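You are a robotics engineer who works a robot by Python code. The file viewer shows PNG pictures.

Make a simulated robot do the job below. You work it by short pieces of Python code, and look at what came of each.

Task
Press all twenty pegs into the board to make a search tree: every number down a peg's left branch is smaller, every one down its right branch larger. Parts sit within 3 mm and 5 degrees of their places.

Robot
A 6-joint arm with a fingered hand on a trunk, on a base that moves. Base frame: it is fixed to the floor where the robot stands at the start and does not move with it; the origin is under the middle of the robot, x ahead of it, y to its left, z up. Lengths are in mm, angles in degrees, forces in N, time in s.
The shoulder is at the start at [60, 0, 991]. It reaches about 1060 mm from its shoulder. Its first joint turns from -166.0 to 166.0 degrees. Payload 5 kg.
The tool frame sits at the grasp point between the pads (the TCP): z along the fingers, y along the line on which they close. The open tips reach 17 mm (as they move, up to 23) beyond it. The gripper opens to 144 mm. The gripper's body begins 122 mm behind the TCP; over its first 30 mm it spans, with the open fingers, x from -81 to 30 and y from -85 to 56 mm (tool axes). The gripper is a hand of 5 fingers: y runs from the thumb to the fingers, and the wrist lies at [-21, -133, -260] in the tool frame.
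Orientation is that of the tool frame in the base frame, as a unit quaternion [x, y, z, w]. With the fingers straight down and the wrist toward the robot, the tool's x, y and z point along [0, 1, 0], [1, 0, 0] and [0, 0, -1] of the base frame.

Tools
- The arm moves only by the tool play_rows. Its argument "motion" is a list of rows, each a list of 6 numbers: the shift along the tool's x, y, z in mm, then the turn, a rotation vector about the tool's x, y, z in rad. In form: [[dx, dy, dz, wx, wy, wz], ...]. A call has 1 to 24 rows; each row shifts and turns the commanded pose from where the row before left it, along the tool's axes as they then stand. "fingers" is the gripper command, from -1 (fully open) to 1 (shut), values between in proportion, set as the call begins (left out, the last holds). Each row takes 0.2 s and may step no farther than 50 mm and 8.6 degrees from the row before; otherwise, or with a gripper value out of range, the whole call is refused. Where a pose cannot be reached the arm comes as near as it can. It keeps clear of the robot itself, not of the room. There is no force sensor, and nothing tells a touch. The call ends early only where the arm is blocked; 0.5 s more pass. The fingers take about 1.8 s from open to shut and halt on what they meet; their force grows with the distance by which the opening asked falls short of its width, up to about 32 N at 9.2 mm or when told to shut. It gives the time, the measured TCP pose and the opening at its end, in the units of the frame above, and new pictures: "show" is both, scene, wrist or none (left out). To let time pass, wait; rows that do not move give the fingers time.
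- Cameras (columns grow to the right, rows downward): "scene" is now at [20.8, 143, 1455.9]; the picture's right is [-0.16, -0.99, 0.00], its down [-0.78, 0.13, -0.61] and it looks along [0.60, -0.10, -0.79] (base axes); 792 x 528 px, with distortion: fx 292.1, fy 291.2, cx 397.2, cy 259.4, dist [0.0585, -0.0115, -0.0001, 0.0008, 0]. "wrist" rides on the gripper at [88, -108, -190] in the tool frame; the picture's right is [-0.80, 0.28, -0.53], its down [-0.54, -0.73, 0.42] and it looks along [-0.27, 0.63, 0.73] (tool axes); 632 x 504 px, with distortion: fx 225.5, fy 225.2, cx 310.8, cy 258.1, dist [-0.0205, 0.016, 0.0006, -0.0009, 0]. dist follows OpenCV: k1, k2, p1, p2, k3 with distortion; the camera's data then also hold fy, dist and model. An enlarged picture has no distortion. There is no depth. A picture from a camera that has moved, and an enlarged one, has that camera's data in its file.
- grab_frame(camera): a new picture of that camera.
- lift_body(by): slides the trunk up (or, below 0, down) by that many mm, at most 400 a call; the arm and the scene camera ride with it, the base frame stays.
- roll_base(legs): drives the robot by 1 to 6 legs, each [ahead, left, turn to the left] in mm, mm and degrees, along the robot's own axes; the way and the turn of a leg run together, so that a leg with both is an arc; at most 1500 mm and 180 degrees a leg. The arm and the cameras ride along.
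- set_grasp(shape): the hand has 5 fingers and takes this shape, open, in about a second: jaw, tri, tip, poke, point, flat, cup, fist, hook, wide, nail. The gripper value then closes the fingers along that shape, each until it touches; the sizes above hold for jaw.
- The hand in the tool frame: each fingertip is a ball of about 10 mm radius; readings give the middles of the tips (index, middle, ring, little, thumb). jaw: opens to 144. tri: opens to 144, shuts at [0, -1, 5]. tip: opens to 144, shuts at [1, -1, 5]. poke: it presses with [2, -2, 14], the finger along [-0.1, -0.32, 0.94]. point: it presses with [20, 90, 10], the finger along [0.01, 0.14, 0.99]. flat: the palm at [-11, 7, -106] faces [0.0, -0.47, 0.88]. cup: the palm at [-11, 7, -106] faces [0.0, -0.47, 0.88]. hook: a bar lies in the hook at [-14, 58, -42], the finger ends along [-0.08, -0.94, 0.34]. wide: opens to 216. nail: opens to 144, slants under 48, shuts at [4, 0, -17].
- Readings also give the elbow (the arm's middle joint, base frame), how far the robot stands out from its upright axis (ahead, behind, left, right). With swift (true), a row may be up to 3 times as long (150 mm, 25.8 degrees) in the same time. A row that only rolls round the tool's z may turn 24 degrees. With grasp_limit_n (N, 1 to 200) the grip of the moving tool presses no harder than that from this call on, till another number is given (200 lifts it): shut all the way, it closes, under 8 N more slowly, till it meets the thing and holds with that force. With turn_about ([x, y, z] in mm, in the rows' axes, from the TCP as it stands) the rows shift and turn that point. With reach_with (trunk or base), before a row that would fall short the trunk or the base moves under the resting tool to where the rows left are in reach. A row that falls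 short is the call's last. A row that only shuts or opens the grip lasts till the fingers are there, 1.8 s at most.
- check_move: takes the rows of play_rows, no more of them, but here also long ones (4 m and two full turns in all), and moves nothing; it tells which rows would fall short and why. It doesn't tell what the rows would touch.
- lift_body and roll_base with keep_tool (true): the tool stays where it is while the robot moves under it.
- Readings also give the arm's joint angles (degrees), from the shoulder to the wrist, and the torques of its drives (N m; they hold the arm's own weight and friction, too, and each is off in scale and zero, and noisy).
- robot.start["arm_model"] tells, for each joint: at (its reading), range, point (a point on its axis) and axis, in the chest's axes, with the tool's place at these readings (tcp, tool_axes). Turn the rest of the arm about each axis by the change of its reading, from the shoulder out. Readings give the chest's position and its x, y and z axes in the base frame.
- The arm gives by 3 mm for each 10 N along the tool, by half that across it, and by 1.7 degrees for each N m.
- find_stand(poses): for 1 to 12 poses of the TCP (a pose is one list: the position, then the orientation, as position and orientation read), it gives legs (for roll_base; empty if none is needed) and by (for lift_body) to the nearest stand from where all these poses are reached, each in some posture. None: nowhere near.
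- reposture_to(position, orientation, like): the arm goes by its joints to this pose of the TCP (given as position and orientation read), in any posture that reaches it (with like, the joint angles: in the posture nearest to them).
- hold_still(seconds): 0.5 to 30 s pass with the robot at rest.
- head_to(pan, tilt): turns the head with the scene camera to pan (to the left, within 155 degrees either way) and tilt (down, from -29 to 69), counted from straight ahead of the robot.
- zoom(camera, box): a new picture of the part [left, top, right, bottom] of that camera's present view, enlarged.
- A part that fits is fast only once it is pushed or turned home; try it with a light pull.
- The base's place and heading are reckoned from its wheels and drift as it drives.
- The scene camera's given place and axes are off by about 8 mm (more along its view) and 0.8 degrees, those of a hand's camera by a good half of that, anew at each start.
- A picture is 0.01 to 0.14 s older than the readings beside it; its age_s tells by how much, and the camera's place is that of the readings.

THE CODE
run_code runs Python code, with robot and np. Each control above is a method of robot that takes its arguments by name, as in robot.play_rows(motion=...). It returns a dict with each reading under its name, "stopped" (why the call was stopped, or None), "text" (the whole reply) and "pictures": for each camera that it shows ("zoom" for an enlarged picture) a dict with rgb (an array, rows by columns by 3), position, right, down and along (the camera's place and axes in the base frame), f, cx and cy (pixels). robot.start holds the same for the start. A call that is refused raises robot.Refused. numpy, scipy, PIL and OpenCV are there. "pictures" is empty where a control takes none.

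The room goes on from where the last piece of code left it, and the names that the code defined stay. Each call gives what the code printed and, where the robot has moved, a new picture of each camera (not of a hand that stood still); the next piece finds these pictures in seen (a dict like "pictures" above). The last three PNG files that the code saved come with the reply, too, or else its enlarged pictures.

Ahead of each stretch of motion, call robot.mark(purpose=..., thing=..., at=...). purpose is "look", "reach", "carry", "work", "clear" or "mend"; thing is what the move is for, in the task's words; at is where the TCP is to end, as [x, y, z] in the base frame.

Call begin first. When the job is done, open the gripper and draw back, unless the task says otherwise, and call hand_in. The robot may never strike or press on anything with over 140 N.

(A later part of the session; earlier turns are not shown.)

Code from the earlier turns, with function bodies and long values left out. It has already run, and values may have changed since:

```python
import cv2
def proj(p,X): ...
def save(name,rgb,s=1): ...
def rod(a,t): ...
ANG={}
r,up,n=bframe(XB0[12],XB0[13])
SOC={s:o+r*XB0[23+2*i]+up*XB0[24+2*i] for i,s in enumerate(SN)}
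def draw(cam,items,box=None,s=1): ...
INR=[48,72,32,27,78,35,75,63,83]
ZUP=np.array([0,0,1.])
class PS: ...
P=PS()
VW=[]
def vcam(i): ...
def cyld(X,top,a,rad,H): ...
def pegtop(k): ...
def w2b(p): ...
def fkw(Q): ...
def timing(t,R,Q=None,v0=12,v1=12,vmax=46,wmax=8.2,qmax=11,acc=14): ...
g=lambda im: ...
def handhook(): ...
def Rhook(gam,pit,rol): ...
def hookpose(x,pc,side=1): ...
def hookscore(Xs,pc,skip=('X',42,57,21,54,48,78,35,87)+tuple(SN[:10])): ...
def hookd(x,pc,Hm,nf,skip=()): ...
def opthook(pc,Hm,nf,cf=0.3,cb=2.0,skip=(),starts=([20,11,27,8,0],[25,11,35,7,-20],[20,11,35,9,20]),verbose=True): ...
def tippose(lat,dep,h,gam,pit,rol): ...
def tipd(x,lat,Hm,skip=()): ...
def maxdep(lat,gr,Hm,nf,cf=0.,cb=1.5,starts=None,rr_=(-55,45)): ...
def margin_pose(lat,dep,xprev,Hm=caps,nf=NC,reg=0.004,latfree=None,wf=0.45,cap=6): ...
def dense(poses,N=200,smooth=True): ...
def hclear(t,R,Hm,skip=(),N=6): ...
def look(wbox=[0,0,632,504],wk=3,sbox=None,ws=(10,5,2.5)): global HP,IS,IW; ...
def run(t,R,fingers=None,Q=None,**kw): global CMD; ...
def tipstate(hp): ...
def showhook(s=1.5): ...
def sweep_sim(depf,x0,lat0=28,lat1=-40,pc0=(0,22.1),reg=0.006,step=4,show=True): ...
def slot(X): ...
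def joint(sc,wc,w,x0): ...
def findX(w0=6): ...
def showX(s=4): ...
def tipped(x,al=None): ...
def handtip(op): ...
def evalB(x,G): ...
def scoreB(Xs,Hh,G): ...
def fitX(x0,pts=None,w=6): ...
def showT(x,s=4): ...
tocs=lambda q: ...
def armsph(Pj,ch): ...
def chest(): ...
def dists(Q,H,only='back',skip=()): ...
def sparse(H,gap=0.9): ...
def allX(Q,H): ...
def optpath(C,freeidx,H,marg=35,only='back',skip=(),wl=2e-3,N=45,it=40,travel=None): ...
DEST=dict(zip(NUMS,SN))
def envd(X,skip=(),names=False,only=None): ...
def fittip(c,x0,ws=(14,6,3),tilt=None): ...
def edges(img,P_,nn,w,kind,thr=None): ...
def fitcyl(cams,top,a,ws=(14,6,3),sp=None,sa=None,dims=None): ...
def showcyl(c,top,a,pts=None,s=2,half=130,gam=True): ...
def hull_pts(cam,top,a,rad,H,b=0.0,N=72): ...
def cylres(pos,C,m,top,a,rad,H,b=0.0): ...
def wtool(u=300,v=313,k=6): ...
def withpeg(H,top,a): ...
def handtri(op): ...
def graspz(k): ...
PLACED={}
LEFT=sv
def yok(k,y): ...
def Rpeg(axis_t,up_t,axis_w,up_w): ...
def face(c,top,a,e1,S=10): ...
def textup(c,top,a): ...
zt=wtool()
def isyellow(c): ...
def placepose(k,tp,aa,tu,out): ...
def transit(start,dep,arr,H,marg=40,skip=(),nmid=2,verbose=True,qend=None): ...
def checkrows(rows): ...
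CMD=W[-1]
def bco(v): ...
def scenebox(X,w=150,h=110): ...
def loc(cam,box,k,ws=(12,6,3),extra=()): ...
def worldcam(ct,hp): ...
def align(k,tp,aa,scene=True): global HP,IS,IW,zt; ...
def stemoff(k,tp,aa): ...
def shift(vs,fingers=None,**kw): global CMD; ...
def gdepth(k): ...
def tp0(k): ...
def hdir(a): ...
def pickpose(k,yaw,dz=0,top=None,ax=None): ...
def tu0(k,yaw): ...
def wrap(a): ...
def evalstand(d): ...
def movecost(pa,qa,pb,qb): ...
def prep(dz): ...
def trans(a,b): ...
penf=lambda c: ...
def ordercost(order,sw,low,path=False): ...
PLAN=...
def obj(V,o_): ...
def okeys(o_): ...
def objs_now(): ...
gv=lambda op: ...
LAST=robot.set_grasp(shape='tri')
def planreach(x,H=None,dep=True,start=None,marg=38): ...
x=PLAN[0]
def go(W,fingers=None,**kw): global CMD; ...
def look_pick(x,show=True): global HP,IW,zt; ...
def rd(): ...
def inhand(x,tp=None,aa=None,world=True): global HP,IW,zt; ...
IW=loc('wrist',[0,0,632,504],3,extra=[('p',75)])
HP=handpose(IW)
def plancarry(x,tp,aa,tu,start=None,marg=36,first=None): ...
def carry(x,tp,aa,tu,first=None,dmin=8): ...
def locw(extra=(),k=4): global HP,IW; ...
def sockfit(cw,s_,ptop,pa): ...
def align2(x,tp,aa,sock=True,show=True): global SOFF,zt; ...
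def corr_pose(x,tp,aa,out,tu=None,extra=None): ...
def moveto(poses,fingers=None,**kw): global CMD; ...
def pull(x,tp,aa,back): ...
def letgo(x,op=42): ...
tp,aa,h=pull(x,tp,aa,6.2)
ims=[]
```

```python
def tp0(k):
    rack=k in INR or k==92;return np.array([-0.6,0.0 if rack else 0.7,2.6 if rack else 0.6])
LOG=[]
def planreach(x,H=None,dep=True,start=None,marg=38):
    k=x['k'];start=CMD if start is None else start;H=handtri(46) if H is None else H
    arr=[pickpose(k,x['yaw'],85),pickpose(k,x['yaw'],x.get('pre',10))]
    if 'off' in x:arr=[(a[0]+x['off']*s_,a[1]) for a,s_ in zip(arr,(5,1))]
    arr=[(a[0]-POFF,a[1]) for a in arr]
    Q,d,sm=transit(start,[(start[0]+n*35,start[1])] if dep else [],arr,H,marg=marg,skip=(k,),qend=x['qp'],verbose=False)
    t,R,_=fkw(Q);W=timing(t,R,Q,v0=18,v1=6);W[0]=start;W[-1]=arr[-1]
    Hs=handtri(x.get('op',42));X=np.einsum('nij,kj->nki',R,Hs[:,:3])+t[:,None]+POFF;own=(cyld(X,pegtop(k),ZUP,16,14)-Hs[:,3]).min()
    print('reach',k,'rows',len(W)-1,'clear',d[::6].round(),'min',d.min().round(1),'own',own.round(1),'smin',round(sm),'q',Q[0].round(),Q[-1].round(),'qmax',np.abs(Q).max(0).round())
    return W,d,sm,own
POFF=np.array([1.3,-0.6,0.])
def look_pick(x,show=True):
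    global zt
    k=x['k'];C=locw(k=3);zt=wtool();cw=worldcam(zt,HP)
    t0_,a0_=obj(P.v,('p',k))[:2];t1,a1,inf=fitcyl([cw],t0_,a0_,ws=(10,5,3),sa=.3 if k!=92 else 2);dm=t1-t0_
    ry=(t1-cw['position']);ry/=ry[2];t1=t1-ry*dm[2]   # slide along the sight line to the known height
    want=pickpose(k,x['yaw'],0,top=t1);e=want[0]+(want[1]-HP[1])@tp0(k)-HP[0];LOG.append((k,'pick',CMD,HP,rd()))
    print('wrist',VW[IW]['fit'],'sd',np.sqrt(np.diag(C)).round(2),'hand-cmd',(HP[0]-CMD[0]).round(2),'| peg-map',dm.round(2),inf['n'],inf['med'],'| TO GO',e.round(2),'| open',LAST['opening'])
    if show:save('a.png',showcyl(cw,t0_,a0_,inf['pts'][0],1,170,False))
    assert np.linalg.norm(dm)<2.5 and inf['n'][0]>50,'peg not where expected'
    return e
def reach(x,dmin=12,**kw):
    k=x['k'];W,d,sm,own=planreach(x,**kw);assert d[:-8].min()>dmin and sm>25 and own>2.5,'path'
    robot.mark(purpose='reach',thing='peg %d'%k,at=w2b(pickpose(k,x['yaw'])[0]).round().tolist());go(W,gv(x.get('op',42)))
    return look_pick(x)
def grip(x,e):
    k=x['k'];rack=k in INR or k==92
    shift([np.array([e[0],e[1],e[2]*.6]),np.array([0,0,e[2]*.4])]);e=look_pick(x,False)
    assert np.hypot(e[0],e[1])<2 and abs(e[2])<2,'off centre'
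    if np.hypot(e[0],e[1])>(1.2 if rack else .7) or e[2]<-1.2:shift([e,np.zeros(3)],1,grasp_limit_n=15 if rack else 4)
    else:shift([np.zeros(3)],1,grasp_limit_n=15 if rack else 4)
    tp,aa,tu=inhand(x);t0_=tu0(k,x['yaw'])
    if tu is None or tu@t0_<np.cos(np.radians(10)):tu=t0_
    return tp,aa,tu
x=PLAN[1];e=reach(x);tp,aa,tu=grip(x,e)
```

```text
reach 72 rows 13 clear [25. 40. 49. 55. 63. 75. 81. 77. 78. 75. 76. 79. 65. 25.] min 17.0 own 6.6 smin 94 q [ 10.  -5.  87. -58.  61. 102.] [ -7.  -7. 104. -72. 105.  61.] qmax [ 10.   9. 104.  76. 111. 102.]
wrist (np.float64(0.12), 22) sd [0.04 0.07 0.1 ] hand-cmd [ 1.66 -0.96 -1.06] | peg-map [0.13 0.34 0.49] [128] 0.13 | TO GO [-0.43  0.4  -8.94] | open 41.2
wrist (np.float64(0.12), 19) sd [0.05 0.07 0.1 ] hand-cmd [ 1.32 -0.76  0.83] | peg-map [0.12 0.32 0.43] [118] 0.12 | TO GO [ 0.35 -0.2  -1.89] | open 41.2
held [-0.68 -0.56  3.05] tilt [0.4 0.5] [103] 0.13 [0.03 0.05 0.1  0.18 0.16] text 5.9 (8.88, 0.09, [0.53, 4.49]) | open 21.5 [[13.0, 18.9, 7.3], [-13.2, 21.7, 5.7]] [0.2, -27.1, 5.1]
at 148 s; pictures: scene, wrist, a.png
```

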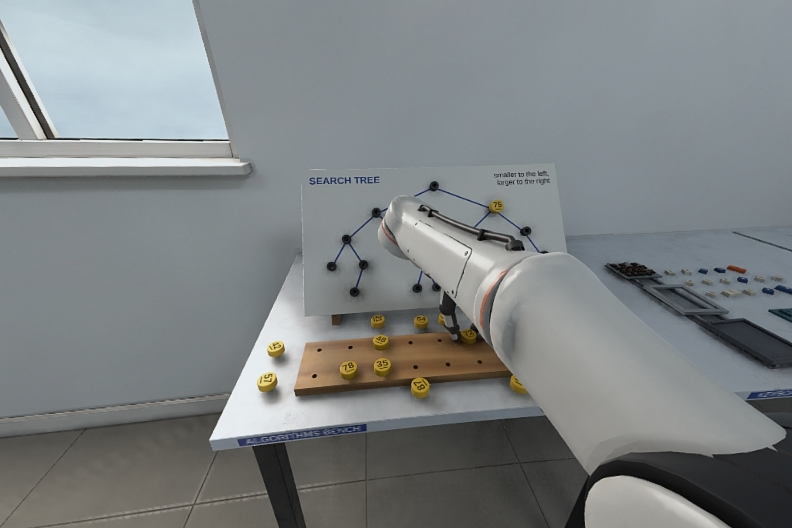

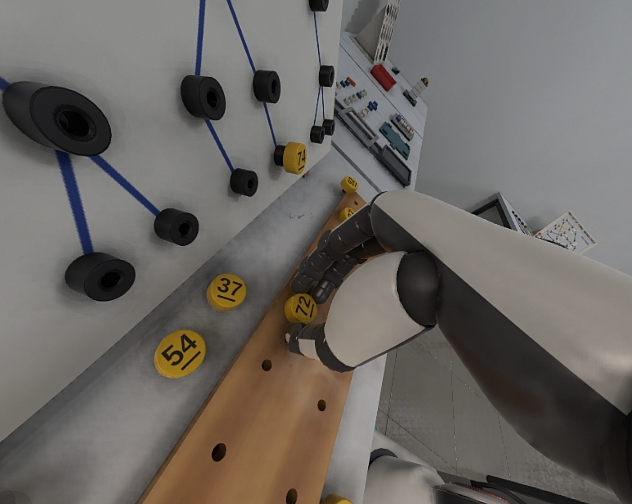

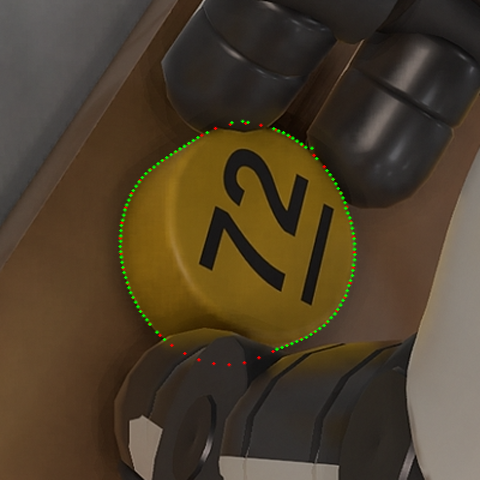

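```python
def tp0(k):
    rack=k in INR or k==92;return np.array([-0.6,0.0 if rack else 0.7,3.1 if rack else 0.8])
BOFF=np.array([1.4,1.0,0.2])
def plancarry(x,tp,aa,tu,start=None,marg=36,first=None):
    k=x['k'];start=CMD if start is None else start;H=withpeg(handtri(24),tp,aa)
    first=[ZUP*13] if first is None else first
    pre=[start]+[(start[0]+v,start[1]) for v in first];s1=pre[-1];off=BOFF@np.array([r,up,n])
    arr=[placepose(k,tp,aa,tu,75),placepose(k,tp,aa,tu,18.3)];arr=[(a[0]-off,a[1]) for a in arr]
    Q,d,sm=transit(s1,[(s1[0]+ZUP*45+x.get('off',np.zeros(3))*6,s1[1])],arr,H,marg=marg,skip=(k,DEST[k]),qend=x['ql'],verbose=False)
    t,R,_=fkw(Q);W=timing(t,R,Q,v0=20,v1=5);W[0]=s1;W[-1]=arr[-1];W=pre[:-1]+W
    print('carry',k,'rows',len(W)-1,'clear',d[::6].round(),'min',d[3:].min().round(1),'smin',round(sm),'q',Q[0].round(),Q[-1].round(),'qmax',np.abs(Q).max(0).round())
    return W,d,sm
def carry(x,tp,aa,tu,first=None,dmin=8):
    k=x['k'];W,d,sm=plancarry(x,tp,aa,tu,first=first)
    assert d[3:].min()>dmin and sm>25,'path'
    robot.mark(purpose='carry',thing='peg %d'%k,at=w2b(placepose(k,tp,aa,tu,0)[0]).round().tolist())
    go(W,1,grasp_limit_n=15);LEFT.discard(k);assert 19<LAST['opening']<26,'grip'
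    tp,aa,_=align2(x,tp,aa);LOG.append((k,'pre',CMD,HP,rd()));return tp,aa
def insert(x,tp,aa):
    k=x['k'];so=bco(stemoff(k,tp,aa));assert np.hypot(*so[:2])<6 and 3<so[2]<12 and (SOFF is None or np.hypot(*SOFF)<1),'far off'
    robot.mark(purpose='work',thing='peg %d'%k,at=w2b(corr_pose(x,tp,aa,0)[0]).round().tolist())
    moveto([corr_pose(x,tp,aa,o_) for o_ in(14.5,12.5,9.5,4.3)])
    tp,aa,_=align2(x,tp,aa);LOG.append((k,'in',CMD,HP,rd()));return tp,aa
def press(x,tp,aa,over=4.8):
    k=x['k'];so=bco(stemoff(k,tp,aa));assert np.hypot(*so[:2])<.9 and so[2]<-4,'not in the hole'
    D=so[2]+11.25+over;b=over+1.6
    shift([-n*D*.45,-n*D*.35,-n*D*.17,-n*D*.03,n*b*.55,n*b*.45]);tp,aa,_=align2(x,tp,aa,sock=False,show=False)
    h=(HP[0]+HP[1]@tp-SOC[DEST[k]])@n-14.05;print('height over home under a light pull',round(h,2));return tp,aa,h
tp,aa=carry(x,tp,aa,tu);tp,aa=insert(x,tp,aa)
```

```text
carry 72 rows 16 clear [ -0.  37.  83. 113. 141. 164. 171. 170. 160. 142. 120.  97.  67.  31.] min 17.0 smin 93 q [ -7.  -7. 104. -72. 105.  61.] [  4. -17. 114. -73.  57. 125.] qmax [  7.  26. 114.  76. 108. 125.]
Traceback (most recent call last):
  File "code118", line 29, in <module>
    tp,aa=carry(x,tp,aa,tu);tp,aa=insert(x,tp,aa)
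          ~~~~~^^^^^^^^^^^^
  File "code118", line 17, in carry
    go(W,1,grasp_limit_n=15);LEFT.discard(k);assert 19<LAST['opening']<26,'grip'
                                                    ^^^^^^^^^^^^^^^^^^^^^
AssertionError: grip
at 151 s; pictures: scene, wrist
```

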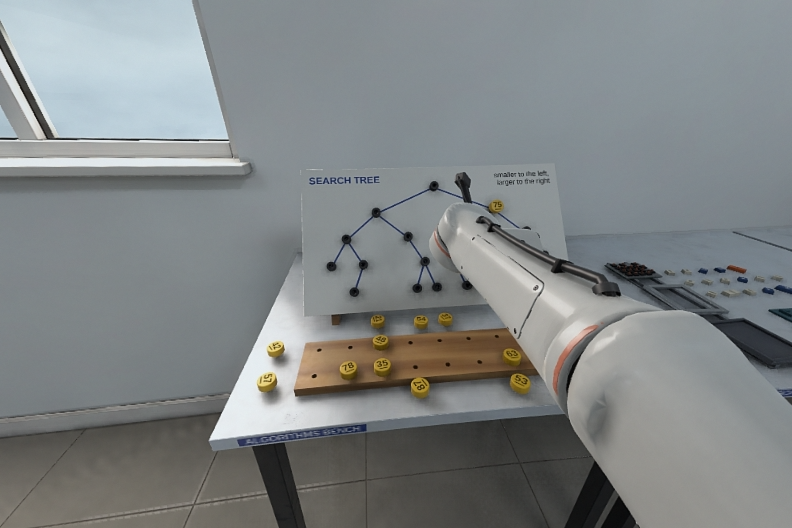

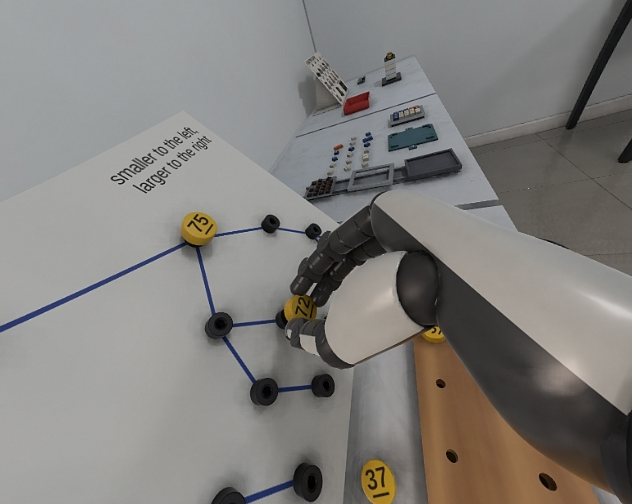

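```python
print(LAST['opening'],LAST['fingertips']);tp,aa,_=align2(x,tp,aa);LOG.append((72,'pre',CMD,HP,rd()))
```

```text
18.3 [[12.8, 18.0, 6.3], [-11.7, 18.6, 6.1], [-35.5, -7.3, -93.1], [-52.2, -8.2, -100.2], [0.5, -24.1, 5.0]]
wrist (np.float64(0.16), 11) sd [0.08 0.08 0.11] hand-cmd [ 2.08  2.03 -0.01] | held [-0.54 -1.51  3.33] [0.8 1.5] [81] 0.12 | STEM [0.29 0.42 6.48] head [-0.23  1.21 17.76] tilt [-1.2  1.8] text 119.9
socket seen at [-0.04 -0.  ] (17, 0.13)
at 151 s; pictures: a.png
```

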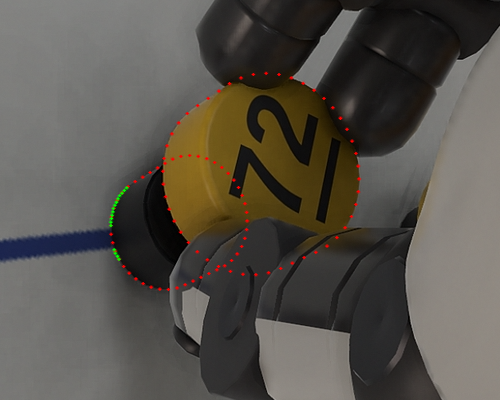

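```python
def carry(x,tp,aa,tu,first=None,dmin=8):
    k=x['k'];W,d,sm=plancarry(x,tp,aa,tu,first=first);rack=k in INR or k==92
    assert d[3:].min()>dmin and sm>25,'path'
    robot.mark(purpose='carry',thing='peg %d'%k,at=w2b(placepose(k,tp,aa,tu,0)[0]).round().tolist())
    go(W) if rack else go(W,1,grasp_limit_n=15)
    LEFT.discard(k);print('open',LAST['opening']);assert 15<LAST['opening']<28,'grip'
    tp,aa,_=align2(x,tp,aa);LOG.append((k,'pre',CMD,HP,rd()));return tp,aa
tp,aa=insert(x,tp,aa);tp,aa,h=press(x,tp,aa)
if h<0.5:letgo(x)
```

```text
wrist (np.float64(0.16), 10) sd [0.08 0.07 0.11] hand-cmd [1.92 1.4  1.56] | held [-0.43 -1.33  3.4 ] [-0.  2.] [86] 0.14 | STEM [-0.09 -0.06 -5.44] head [ 0.04 -0.52  5.85] tilt [ 0.3 -1.1] text 120.5
socket seen at [-0.04 -0.  ] (13, 0.12)
wrist (np.float64(0.18), 10) sd [0.08 0.07 0.11] hand-cmd [ 1.83  1.74 -0.17] | held [-0.21 -1.33  3.35] [1.2 1.7] [84] 0.15 | STEM [ -0.06  -0.04 -11.32] head [-0.05  0.04 -0.02] tilt [0.  0.2] text 120.2
height over home under a light pull -0.07
free peg 72 off [-0.18 -0.23 -0.02] tilt [-0.1 -0.8] [115] text 2.1 (8.92, 0.28, [0.54, 4.47])
at 156 s; pictures: scene, wrist, a.png, b.png
```

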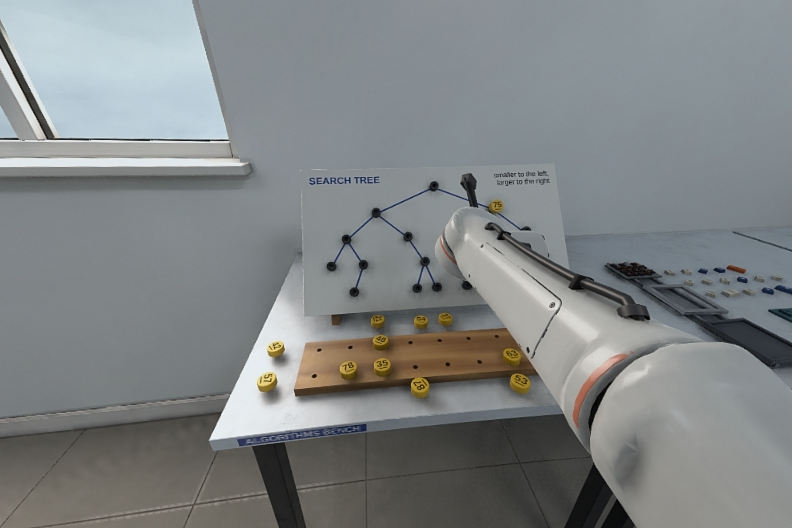

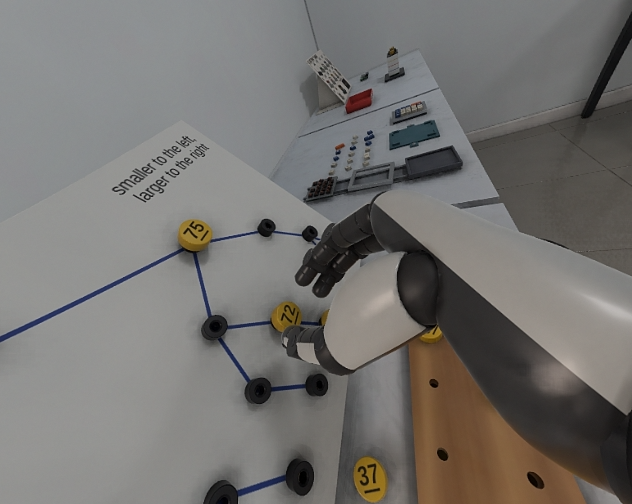

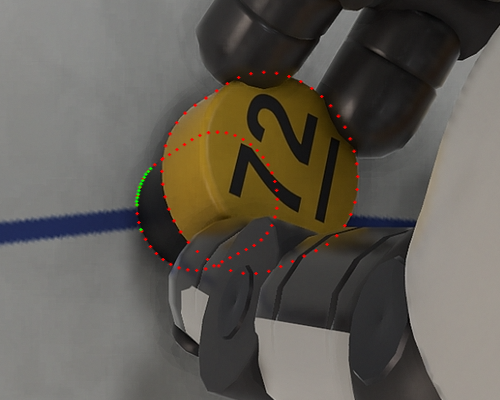

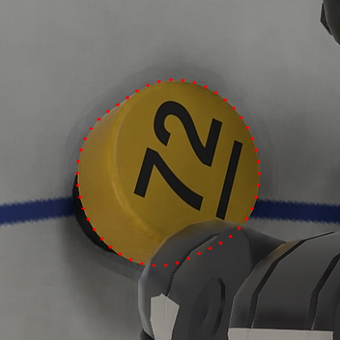

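```python
print('free hand-cmd',bco(HP[0]-CMD[0]))
x=PLAN[2]
for yaw in(-105,-100,-95,-90,-85):
  for op in(38,):
    pp=pickpose(54,yaw);H=handtri(op);X=np.concatenate([H[:,:3]@pp[1].T+pp[0]+ZUP*dz for dz in(0,5,10,15,25,40)]);rad=np.tile(H[:,3],6)
    print(yaw,op,'37',(cyld(X,pegtop(37),ZUP,16,14)-rad).min().round(1),'env',(envd(X,(37,54))-rad).min().round(1),'own',(cyld(X,pegtop(54),ZUP,16,14)-rad).min().round(1))
x['op']=39;x['pre']=19
W,d,sm,own=planreach(x)
```

```text
free hand-cmd [ 1.65  0.53 -0.72]
-105 38 37 1.6 env 11.2 own 3.3
-100 38 37 2.7 env 11.2 own 3.3
-95 38 37 4.3 env 11.2 own 3.3
-90 38 37 3.0 env 8.7 own 3.3
-85 38 37 1.3 env 6.3 own 3.3
reach 54 rows 14 clear [24. 42. 55. 65. 73. 79. 82. 81. 80. 82. 73. 51. 30. 20.] min 13.6 own 10.4 smin 79 q [  4. -20. 116. -71.  54. 126.] [-16.  10.  84. -80. 124.  64.] qmax [ 16.  22. 117.  87. 131. 126.]
at 156 s; pictures: none, as the robot has not moved
```

```python
def press(x,tp,aa,over=4.5):
    k=x['k'];so=bco(stemoff(k,tp,aa));assert np.hypot(*so[:2])<.9 and so[2]<-4,'not in the hole'
    D=so[2]+11.25+over;b=over+3.0
    shift([-n*D*.45,-n*D*.35,-n*D*.17,-n*D*.03,n*b*.55,n*b*.45]);tp,aa,_=align2(x,tp,aa,sock=False,show=False);LOG.append((k,'pull',CMD,HP,rd()))
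    h=(HP[0]+HP[1]@tp-SOC[DEST[k]])@n-14.05;print('height over home under a light pull',round(h,2));return tp,aa,h
def letgo(x,op=42):
    k=x['k'];robot.mark(purpose='clear',thing='peg %d'%k,at=w2b(CMD[0]+n*30).round().tolist())
    shift([np.zeros(3),n*12,n*18],gv(op));PLACED[DEST[k]]=1
    locw(extra=[('q',DEST[k])],k=3);cw=worldcam(wtool(290,318),HP);s0=SOC[DEST[k]]+14.05*n;LOG.append((k,'free',CMD,HP,rd()))
    t1,a1,inf=fitcyl([cw],s0,n,ws=(8,4,3));tu,ti=textup(cw,t1,a1)
    print('hand-cmd',bco(HP[0]-CMD[0]),'FREE PEG',k,'off',bco(t1-s0).round(2),'tilt',np.degrees(bco(a1)[:2]).round(1),inf['n'],'text',None if tu is None else round(np.degrees(np.arctan2(-tu@r,tu@up)),1),ti)
    save('a.png',showcyl(cw,s0,n,None,.8,170,False))
e=reach(x)
```

```text
reach 54 rows 14 clear [24. 42. 55. 65. 73. 79. 82. 81. 80. 82. 73. 51. 30. 20.] min 13.6 own 10.4 smin 79 q [  4. -20. 116. -71.  54. 126.] [-16.  10.  84. -80. 124.  64.] qmax [ 16.  22. 117.  87. 131. 126.]
wrist (np.float64(0.15), 22) sd [0.05 0.08 0.07] hand-cmd [ 1.44 -2.07 -0.19] | peg-map [ 1.54 -1.89  0.75] [5] 0.06 | TO GO [  1.04  -0.81 -18.81] | open 36.7
Traceback (most recent call last):
  File "code122", line 13, in <module>
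    e=reach(x)
  File "code117", line 28, in reach
    return look_pick(x)
  File "code117", line 23, in look_pick
    assert np.linalg.norm(dm)<2.5 and inf['n'][0]>50,'peg not where expected'
           ^^^^^^^^^^^^^^^^^^^^^^^^^^^^^^^^^^^^^^^^^
AssertionError: peg not where expected
at 160 s; pictures: scene, wrist, a.png
```

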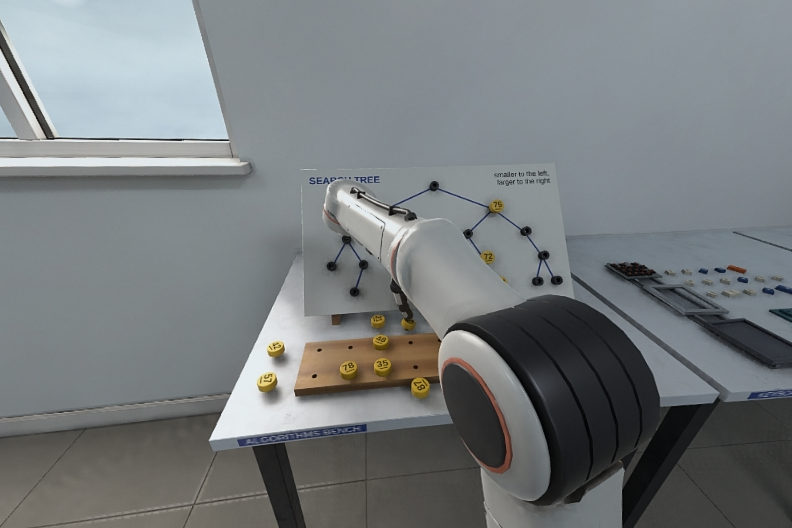

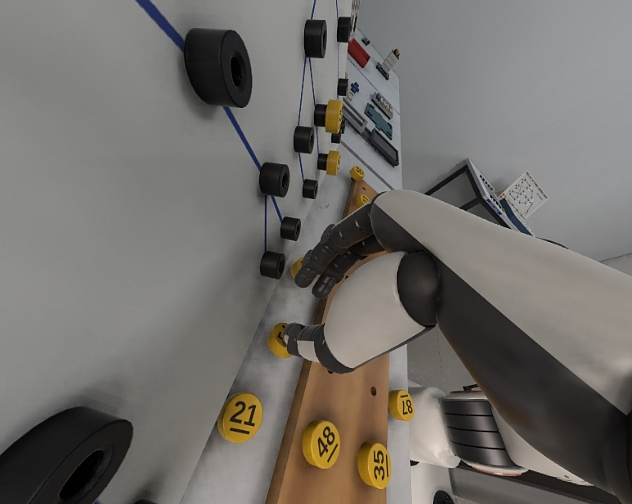

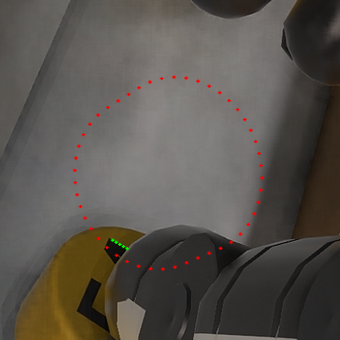

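```python
print(LAST['text'])
cw=worldcam(wtool(290,320,3),HP);IS=loc('scene',scenebox(pegtop(54),200,140),6,ws=(8,3),extra=[('p',54)]);cS=vcam(IS);print(VW[IS]['fit'])
A=draw(cw,[(hull_pts(cw,pegtop(k),ZUP,*P.v['pd'],48)[0],(255,0,0)) for k in(54,37,21)],None,1.5)
save('a.png',A);save('b.png',draw(cS,[(hull_pts(cS,pegtop(k),ZUP,*P.v['pd'],48)[0],(255,0,0)) for k in(54,37,21)],None,1))
for w_ in W:print(w_[0].round(),w_[1][:,2].round(2))
```

```text
time_s: 159.5
position: [482.7, 67.5, 847.3]
orientation: [1.0, -0.02, -0.011, 0.018]
opening: 36.7
shape: tri
fingertips: [[12.8, 29.2, 6.8], [-12.2, 29.6, 6.2], [-34.9, -10.0, -78.4], [-52.4, -12.3, -87.6], [0.6, -29.9, 5.5]]
joint angles: [-15.8, 10.5, 0.0, 83.7, -80.0, 124.3, 64.2]
joint torques: [0.25, -22.92, -0.89, -15.84, -2.41, -0.92, 0.05]
elbow: [79.8, 84.0, 1096.1]
joints allow a turn about the tool's z of: [30.0, -200.0]
trunk travel left (down, up): [-161.0, 429.0]
robot x, y, heading: [-79.7, 49.3, 2.0]
stands out: [681.0, 319.0, 319.0, 319.0]
chest position: [-78.5, 54.6, 753.3]
chest axes: [[0.9995, 0.0325, -0.0009], [-0.0325, 0.9995, -0.0006], [0.0009, 0.0007, 1.0]]
head pan, tilt: [-10.0, 27.0]
(np.float64(0.13), 13)
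[ 497. -127.  959.] [ 0.82 -0.08 -0.56]
[ 482. -127.  971.] [ 0.81 -0.09 -0.58]
[ 470. -126.  981.] [ 0.78 -0.12 -0.62]
[ 461. -123.  986.] [ 0.72 -0.15 -0.68]
[ 454. -117.  990.] [ 0.64 -0.17 -0.75]
[ 447. -104.  991.] [ 0.55 -0.18 -0.82]
[442. -85. 988.] [ 0.45 -0.17 -0.88]
[441. -58. 979.] [ 0.33 -0.15 -0.93]
[445. -25. 963.] [ 0.21 -0.11 -0.97]
[452.   7. 940.] [ 0.11 -0.08 -0.99]
[458.  28. 915.] [ 0.04 -0.05 -1.  ]
[462.  41. 891.] [-0.   -0.04 -1.  ]
[463.  46. 871.] [-0.02 -0.04 -1.  ]
[463.  48. 856.] [-0.02 -0.04 -1.  ]
[462.  49. 847.] [-0.02 -0.03 -1.  ]
at 160 s; pictures: a.png, b.png
```

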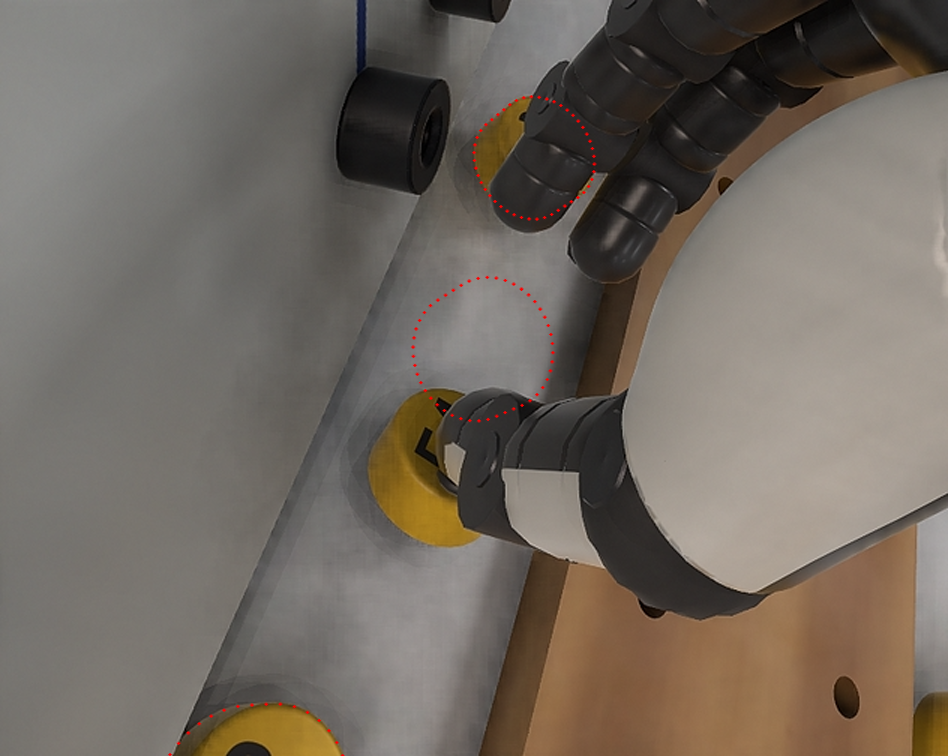

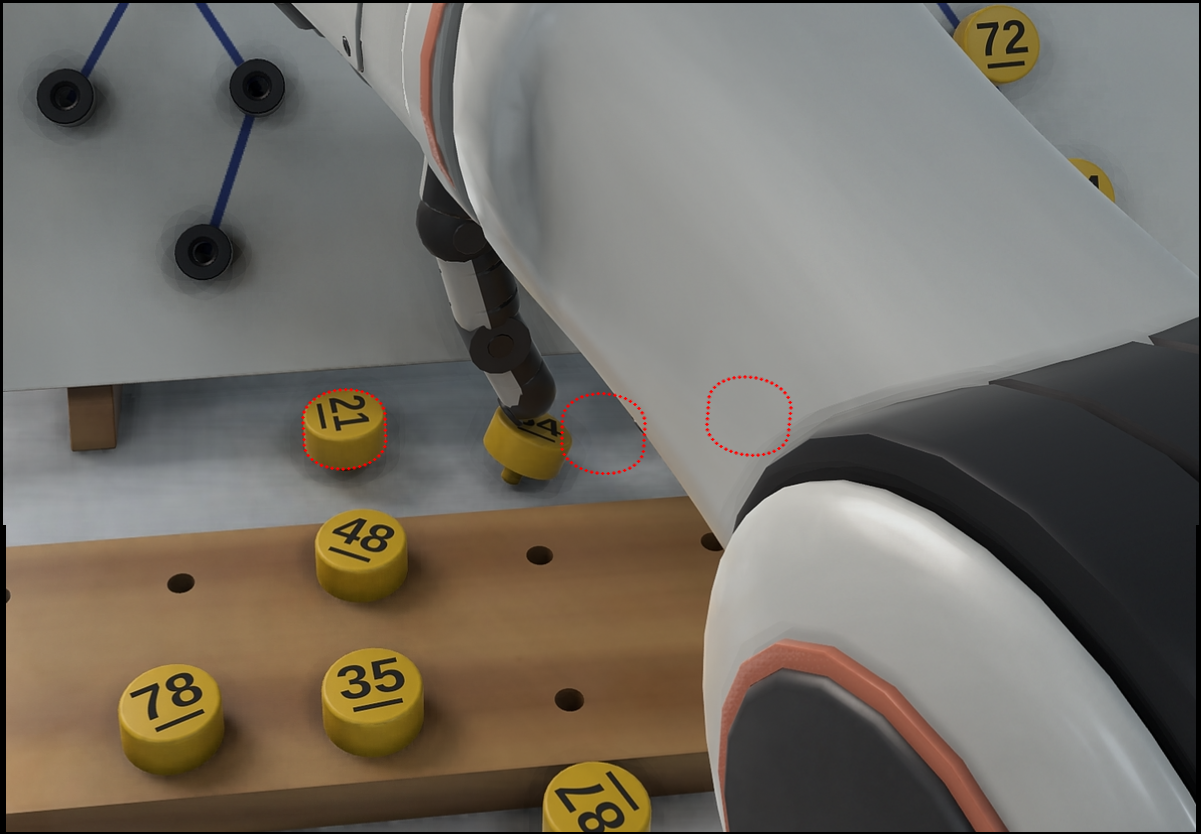

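```python
cw=worldcam(wtool(283,335,6),HP)
best=None
for tl in(20,35,43):
  for az in(-90,-60,-120):
    a0=rod(np.cross(ZUP,hdir(az)),np.radians(tl))@ZUP;t0_=np.array([463,72,824.])
    t1,a1,inf=fitcyl([cw,cS],t0_,a0,ws=(30,20,12,6,3));sc=sum(inf['n'])/(inf['med']+.1)
    if best is None or sc>best[0]:best=(sc,t1,a1,inf)
_,t54,a54,inf=best;print(t54,a54,'tilt',np.degrees(np.arccos(a54[2])),'az',np.degrees(np.arctan2(a54[1],a54[0])),inf['n'],inf['med'],inf['sd'])
sn=np.sqrt(1-a54[2]**2);print('stem low z',t54[2]-25.3*a54[2]-4*sn,'head low',t54[2]-14*a54[2]-16*sn,'head high',t54[2]+15*sn,'stem foot',t54-25.3*a54)
th=HP[0]+HP[1]@np.array(LAST['fingertips'][4]);print('thumb',th,'gap',cyld(th[None],t54,a54,16,14)-10)
save('a.png',np.hstack([showcyl(cw,t54,a54,inf['pts'][0],1.5,180,False),showcyl(cS,t54,a54,inf['pts'][1],3,90,False)]))
```

```text
[465.13  74.12 826.34] [ 0.11 -0.42  0.9 ] tilt 25.39944410871567 az -75.77985023428249 [88, 100] 0.1 [0.02 0.01 0.02 0.11 0.11]
stem low z 801.7690986409746 head low 806.8297180465254 head high 832.77318785043 stem foot [462.47  84.64 803.48]
thumb [466.78  76.42 840.32] gap [1.85]
at 160 s; pictures: a.png
```

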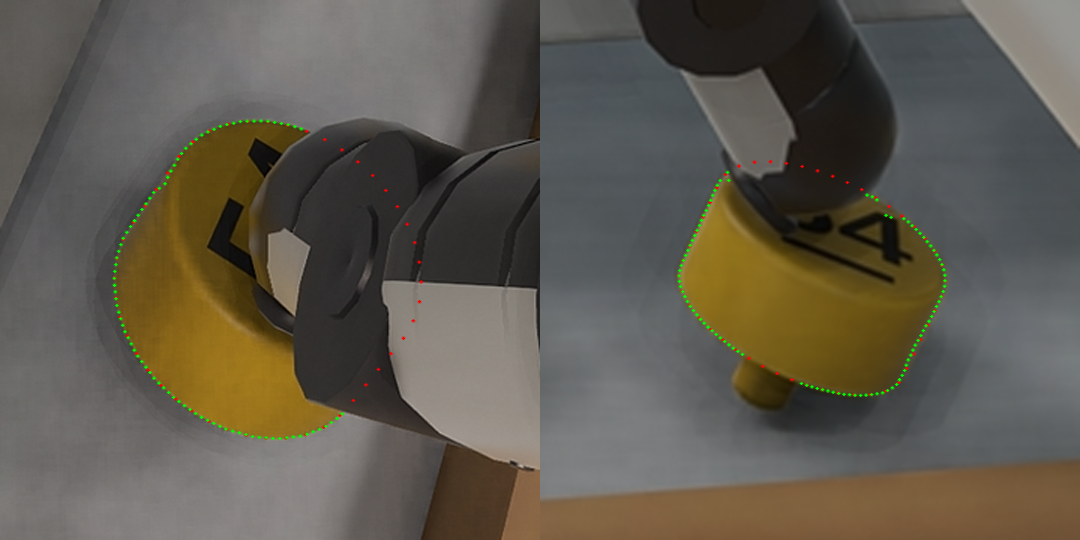

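```python
ims=[];dlow=-(ZUP-a54*a54[2]);dlow/=np.linalg.norm(dlow);side=np.cross(a54,dlow)
for c in(cw,cS):
    U,V=np.meshgrid(np.linspace(-20,20,600),np.linspace(20,-20,600));X=t54+U[...,None]*dlow+V[...,None]*side
    uv=proj(c,X.reshape(-1,3)).reshape(600,600,2).astype(np.float32);im=g(cv2.remap(c['rgb'],uv[...,0],uv[...,1],cv2.INTER_CUBIC))
    for a in range(-15,16,5):
        for b in range(-15,16,5):cv2.circle(im,(300+a*15,300-b*15),2 if(a or b)else 4,(255,0,0),-1)
    ims.append(im)
save('a.png',np.hstack(ims));d_=th-t54;print('thumb ball in peg frame',d_@dlow,d_@side,d_@a54,dlow,side)
```

```text
thumb ball in peg frame -7.649228664681119 2.1609105059575486 11.849145009116661 [ 0.22 -0.88 -0.43] [ 0.97  0.25 -0.  ]
at 160 s; pictures: a.png
```

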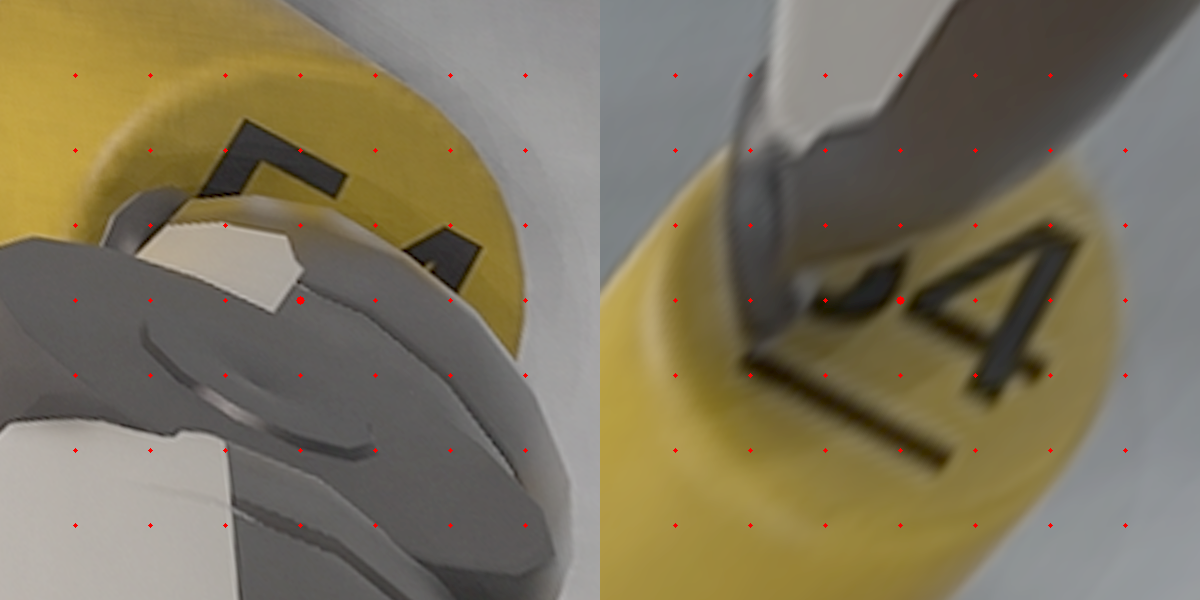

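```python
piv=t54-25.3*a54+4*dlow;c0_=t54-9.5*dlow;axr=np.cross(a54,ZUP);axr/=np.linalg.norm(axr);th0=np.arccos(a54[2])
pts=[piv+rod(axr,th0-np.radians(t_))@(c0_-piv)-c0_ for t_ in(19,12,6,2.5)];print(np.array(pts).round(2))
H=handtri(37);X=H[:,:3]@HP[1].T+HP[0]+pts[-1];d,nm=envd(X,(54,),True);d-=H[:,3];print(d.min(),nm[d.argmin()])
robot.mark(purpose='mend',thing='peg 54',at=w2b(CMD[0]+pts[-1]).round().tolist())
shift(list(np.diff(np.vstack([np.zeros(3),pts]),axis=0)))
def refit(k,t0_,a0,ws=(20,12,6,3),uv=(283,335)):
    global cw,cS,IS
    locw(extra=[('p',k)],k=3);cw=worldcam(wtool(*uv,6),HP);IS=loc('scene',scenebox(t0_,200,140),6,ws=(8,3),extra=[('p',k)]);cS=vcam(IS)
    t1,a1,inf=fitcyl([cw,cS],t0_,a0,ws=ws);print(t1,'tilt',np.degrees(np.arccos(a1[2])).round(1),'az',np.degrees(np.arctan2(a1[1],a1[0])).round(),inf['n'],inf['med'],'hand-cmd',HP[0]-CMD[0])
    save('a.png',np.hstack([showcyl(cw,t1,a1,inf['pts'][0],1.5,180,False),showcyl(cS,t1,a1,inf['pts'][1],3,90,False)]));return t1,a1
Rr=rod(axr,th0-np.radians(3));t1,a1=refit(54,piv+Rr@(t54-piv),Rr@a54)
```

```text
[[-0.78  3.09 -0.33]
 [-1.62  6.4  -1.09]
 [-2.32  9.15 -2.07]
 [-2.71 10.7  -2.78]]
15.548245470775509 board
[461.77  86.4  827.59] tilt 4.8 az 76.0 [80, 110] 0.11 hand-cmd [ 1.37 -1.39  0.14]
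at 161 s; pictures: scene, wrist, a.png
```

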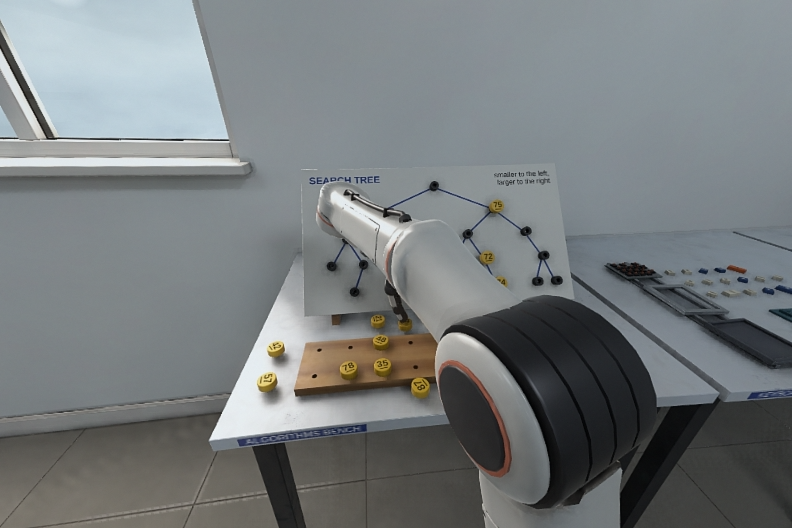

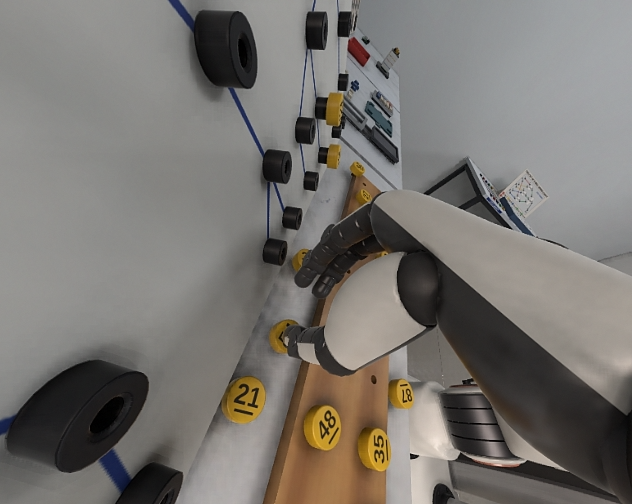

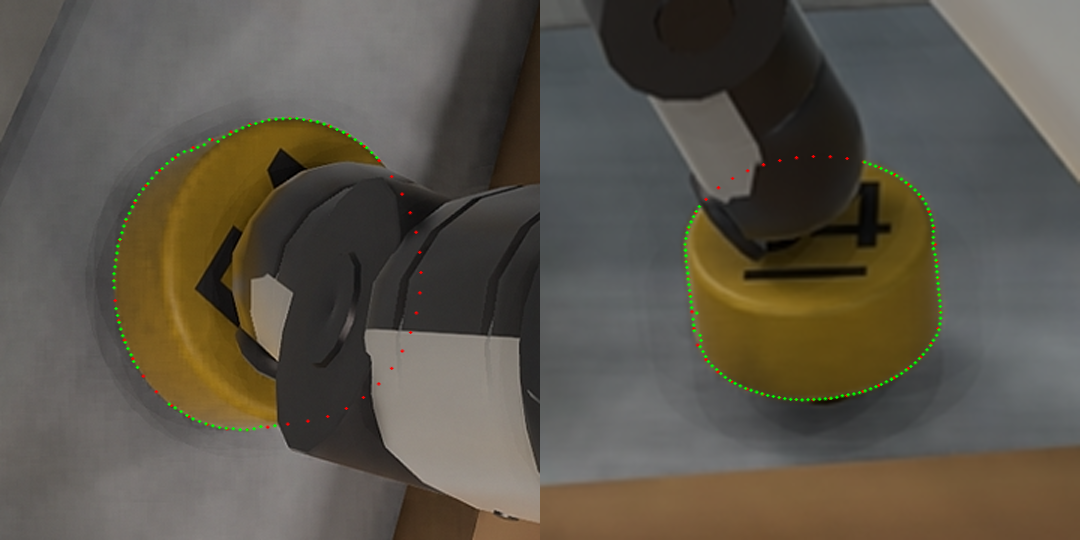

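```python
foot=t1-25.3*a1;P.v[54][:2]=foot[:2];print(pegtop(54))
goal=pickpose(54,x['yaw'],19)[0]-HP[0];print(goal)
pts=[np.array([0,-1,1.5]),np.array([0,-1,5.]),np.array([goal[0]*.3,goal[1]*.25,8.5]),np.array([goal[0]*.75,goal[1]*.7,8]),np.array([goal[0],goal[1]*.95,goal[2]+1.5]),goal]
robot.mark(purpose='reach',thing='peg 54',at=w2b(pickpose(54,x['yaw'])[0]).round().tolist())
shift(list(np.diff(np.vstack([np.zeros(3),pts]),axis=0)))
t1,a1=refit(54,pegtop(54),ZUP,uv=(295,315));tu,ti=textup(cw,t1,a1);print(ti,np.degrees(np.arctan2(tu[1],tu[0])))
```

```text
[461.26  84.36 827.41]
[ 1.   26.74  2.64]
[461.2   84.07 827.47] tilt 0.2 az 128.0 [117, 95] 0.14 hand-cmd [ 2.34 -2.03 -0.75]
(8.89, 0.12, [0.53, 4.46]) -14.423500850370004
at 163 s; pictures: scene, wrist, a.png
```

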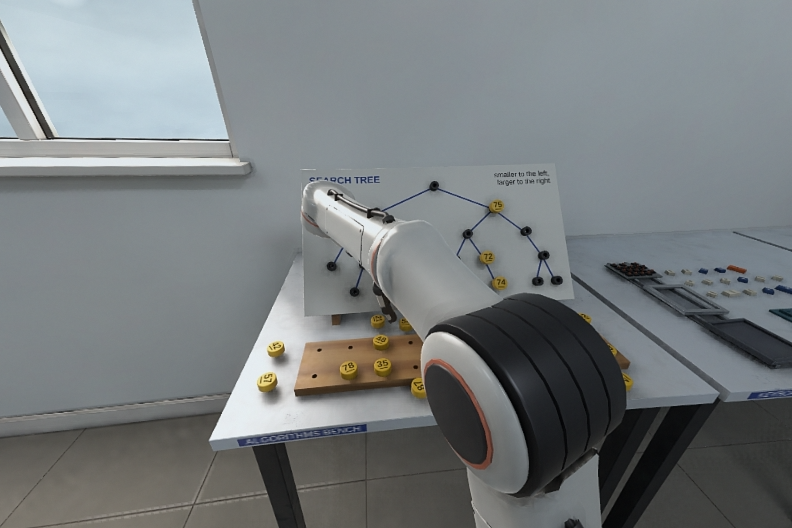

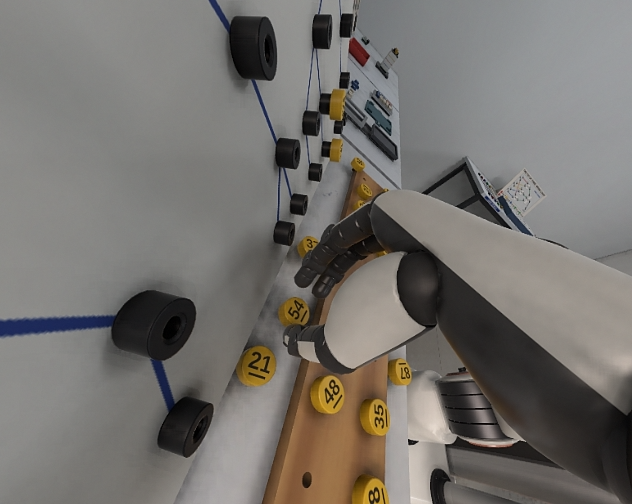

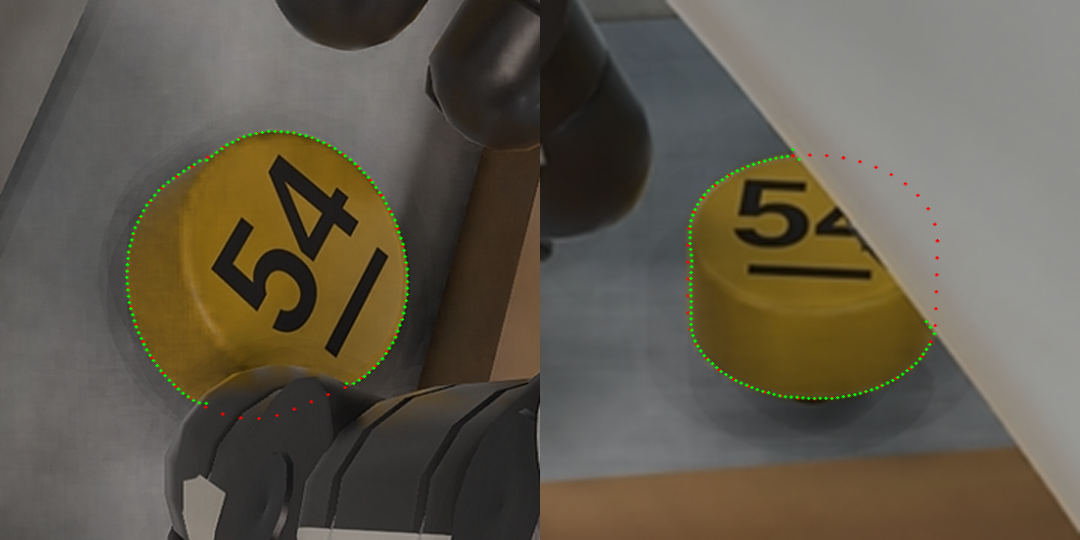

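```python
P.v[54][:2]=t1[:2];ANG[54]=-14.4
def grip(x,e):
    k=x['k'];rack=k in INR or k==92;ez=e[2]-(0.8 if x.get('hyst',True) else 0)
    if abs(ez)>13:shift([np.array([e[0],e[1],ez*.25]),np.array([0,0,ez*.45]),np.array([0,0,ez*.3])])
    else:shift([np.array([e[0],e[1],ez*.6]),np.array([0,0,ez*.4])])
    e=look_pick(x,False)
    assert np.hypot(e[0],e[1])<2 and abs(e[2])<2.2,'off centre'
    if np.hypot(e[0],e[1])>(1.2 if rack else .7) or (rack and e[2]<-1.2):shift([e*[1,1,.7],np.zeros(3)],1,grasp_limit_n=15 if rack else 4)
    else:shift([np.zeros(3)],1,grasp_limit_n=15 if rack else 4)
    tp,aa,tu=inhand(x);t0_=tu0(k,x['yaw'])
    if tu is None or tu@t0_<np.cos(np.radians(10)):tu=t0_
    return tp,aa,tu
e=look_pick(x);tp,aa,tu=grip(x,e)
```

```text
wrist (np.float64(0.16), 26) sd [0.05 0.06 0.07] hand-cmd [ 2.34 -2.03 -0.75] | peg-map [0.14 0.14 0.27] [116] 0.12 | TO GO [ -1.02   0.35 -18.11] | open 36.8
wrist (np.float64(0.17), 27) sd [0.06 0.07 0.08] hand-cmd [ 1.67 -2.14  0.83] | peg-map [0.2  0.18 0.35] [134] 0.15 | TO GO [ 0.67  0.09 -0.78] | open 36.8
held [0.08 0.04 0.27] tilt [0.2 1.1] [105] 0.18 [0.07 0.08 0.18 0.26 0.35] text -68.7 (13.71, -0.03, [0.21, 2.14]) | open 21.1 [[13.9, 22.7, 5.9], [-12.8, 21.1, 4.8]] [0.4, -22.5, 4.6]
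at 165 s; pictures: scene, wrist, a.png
```

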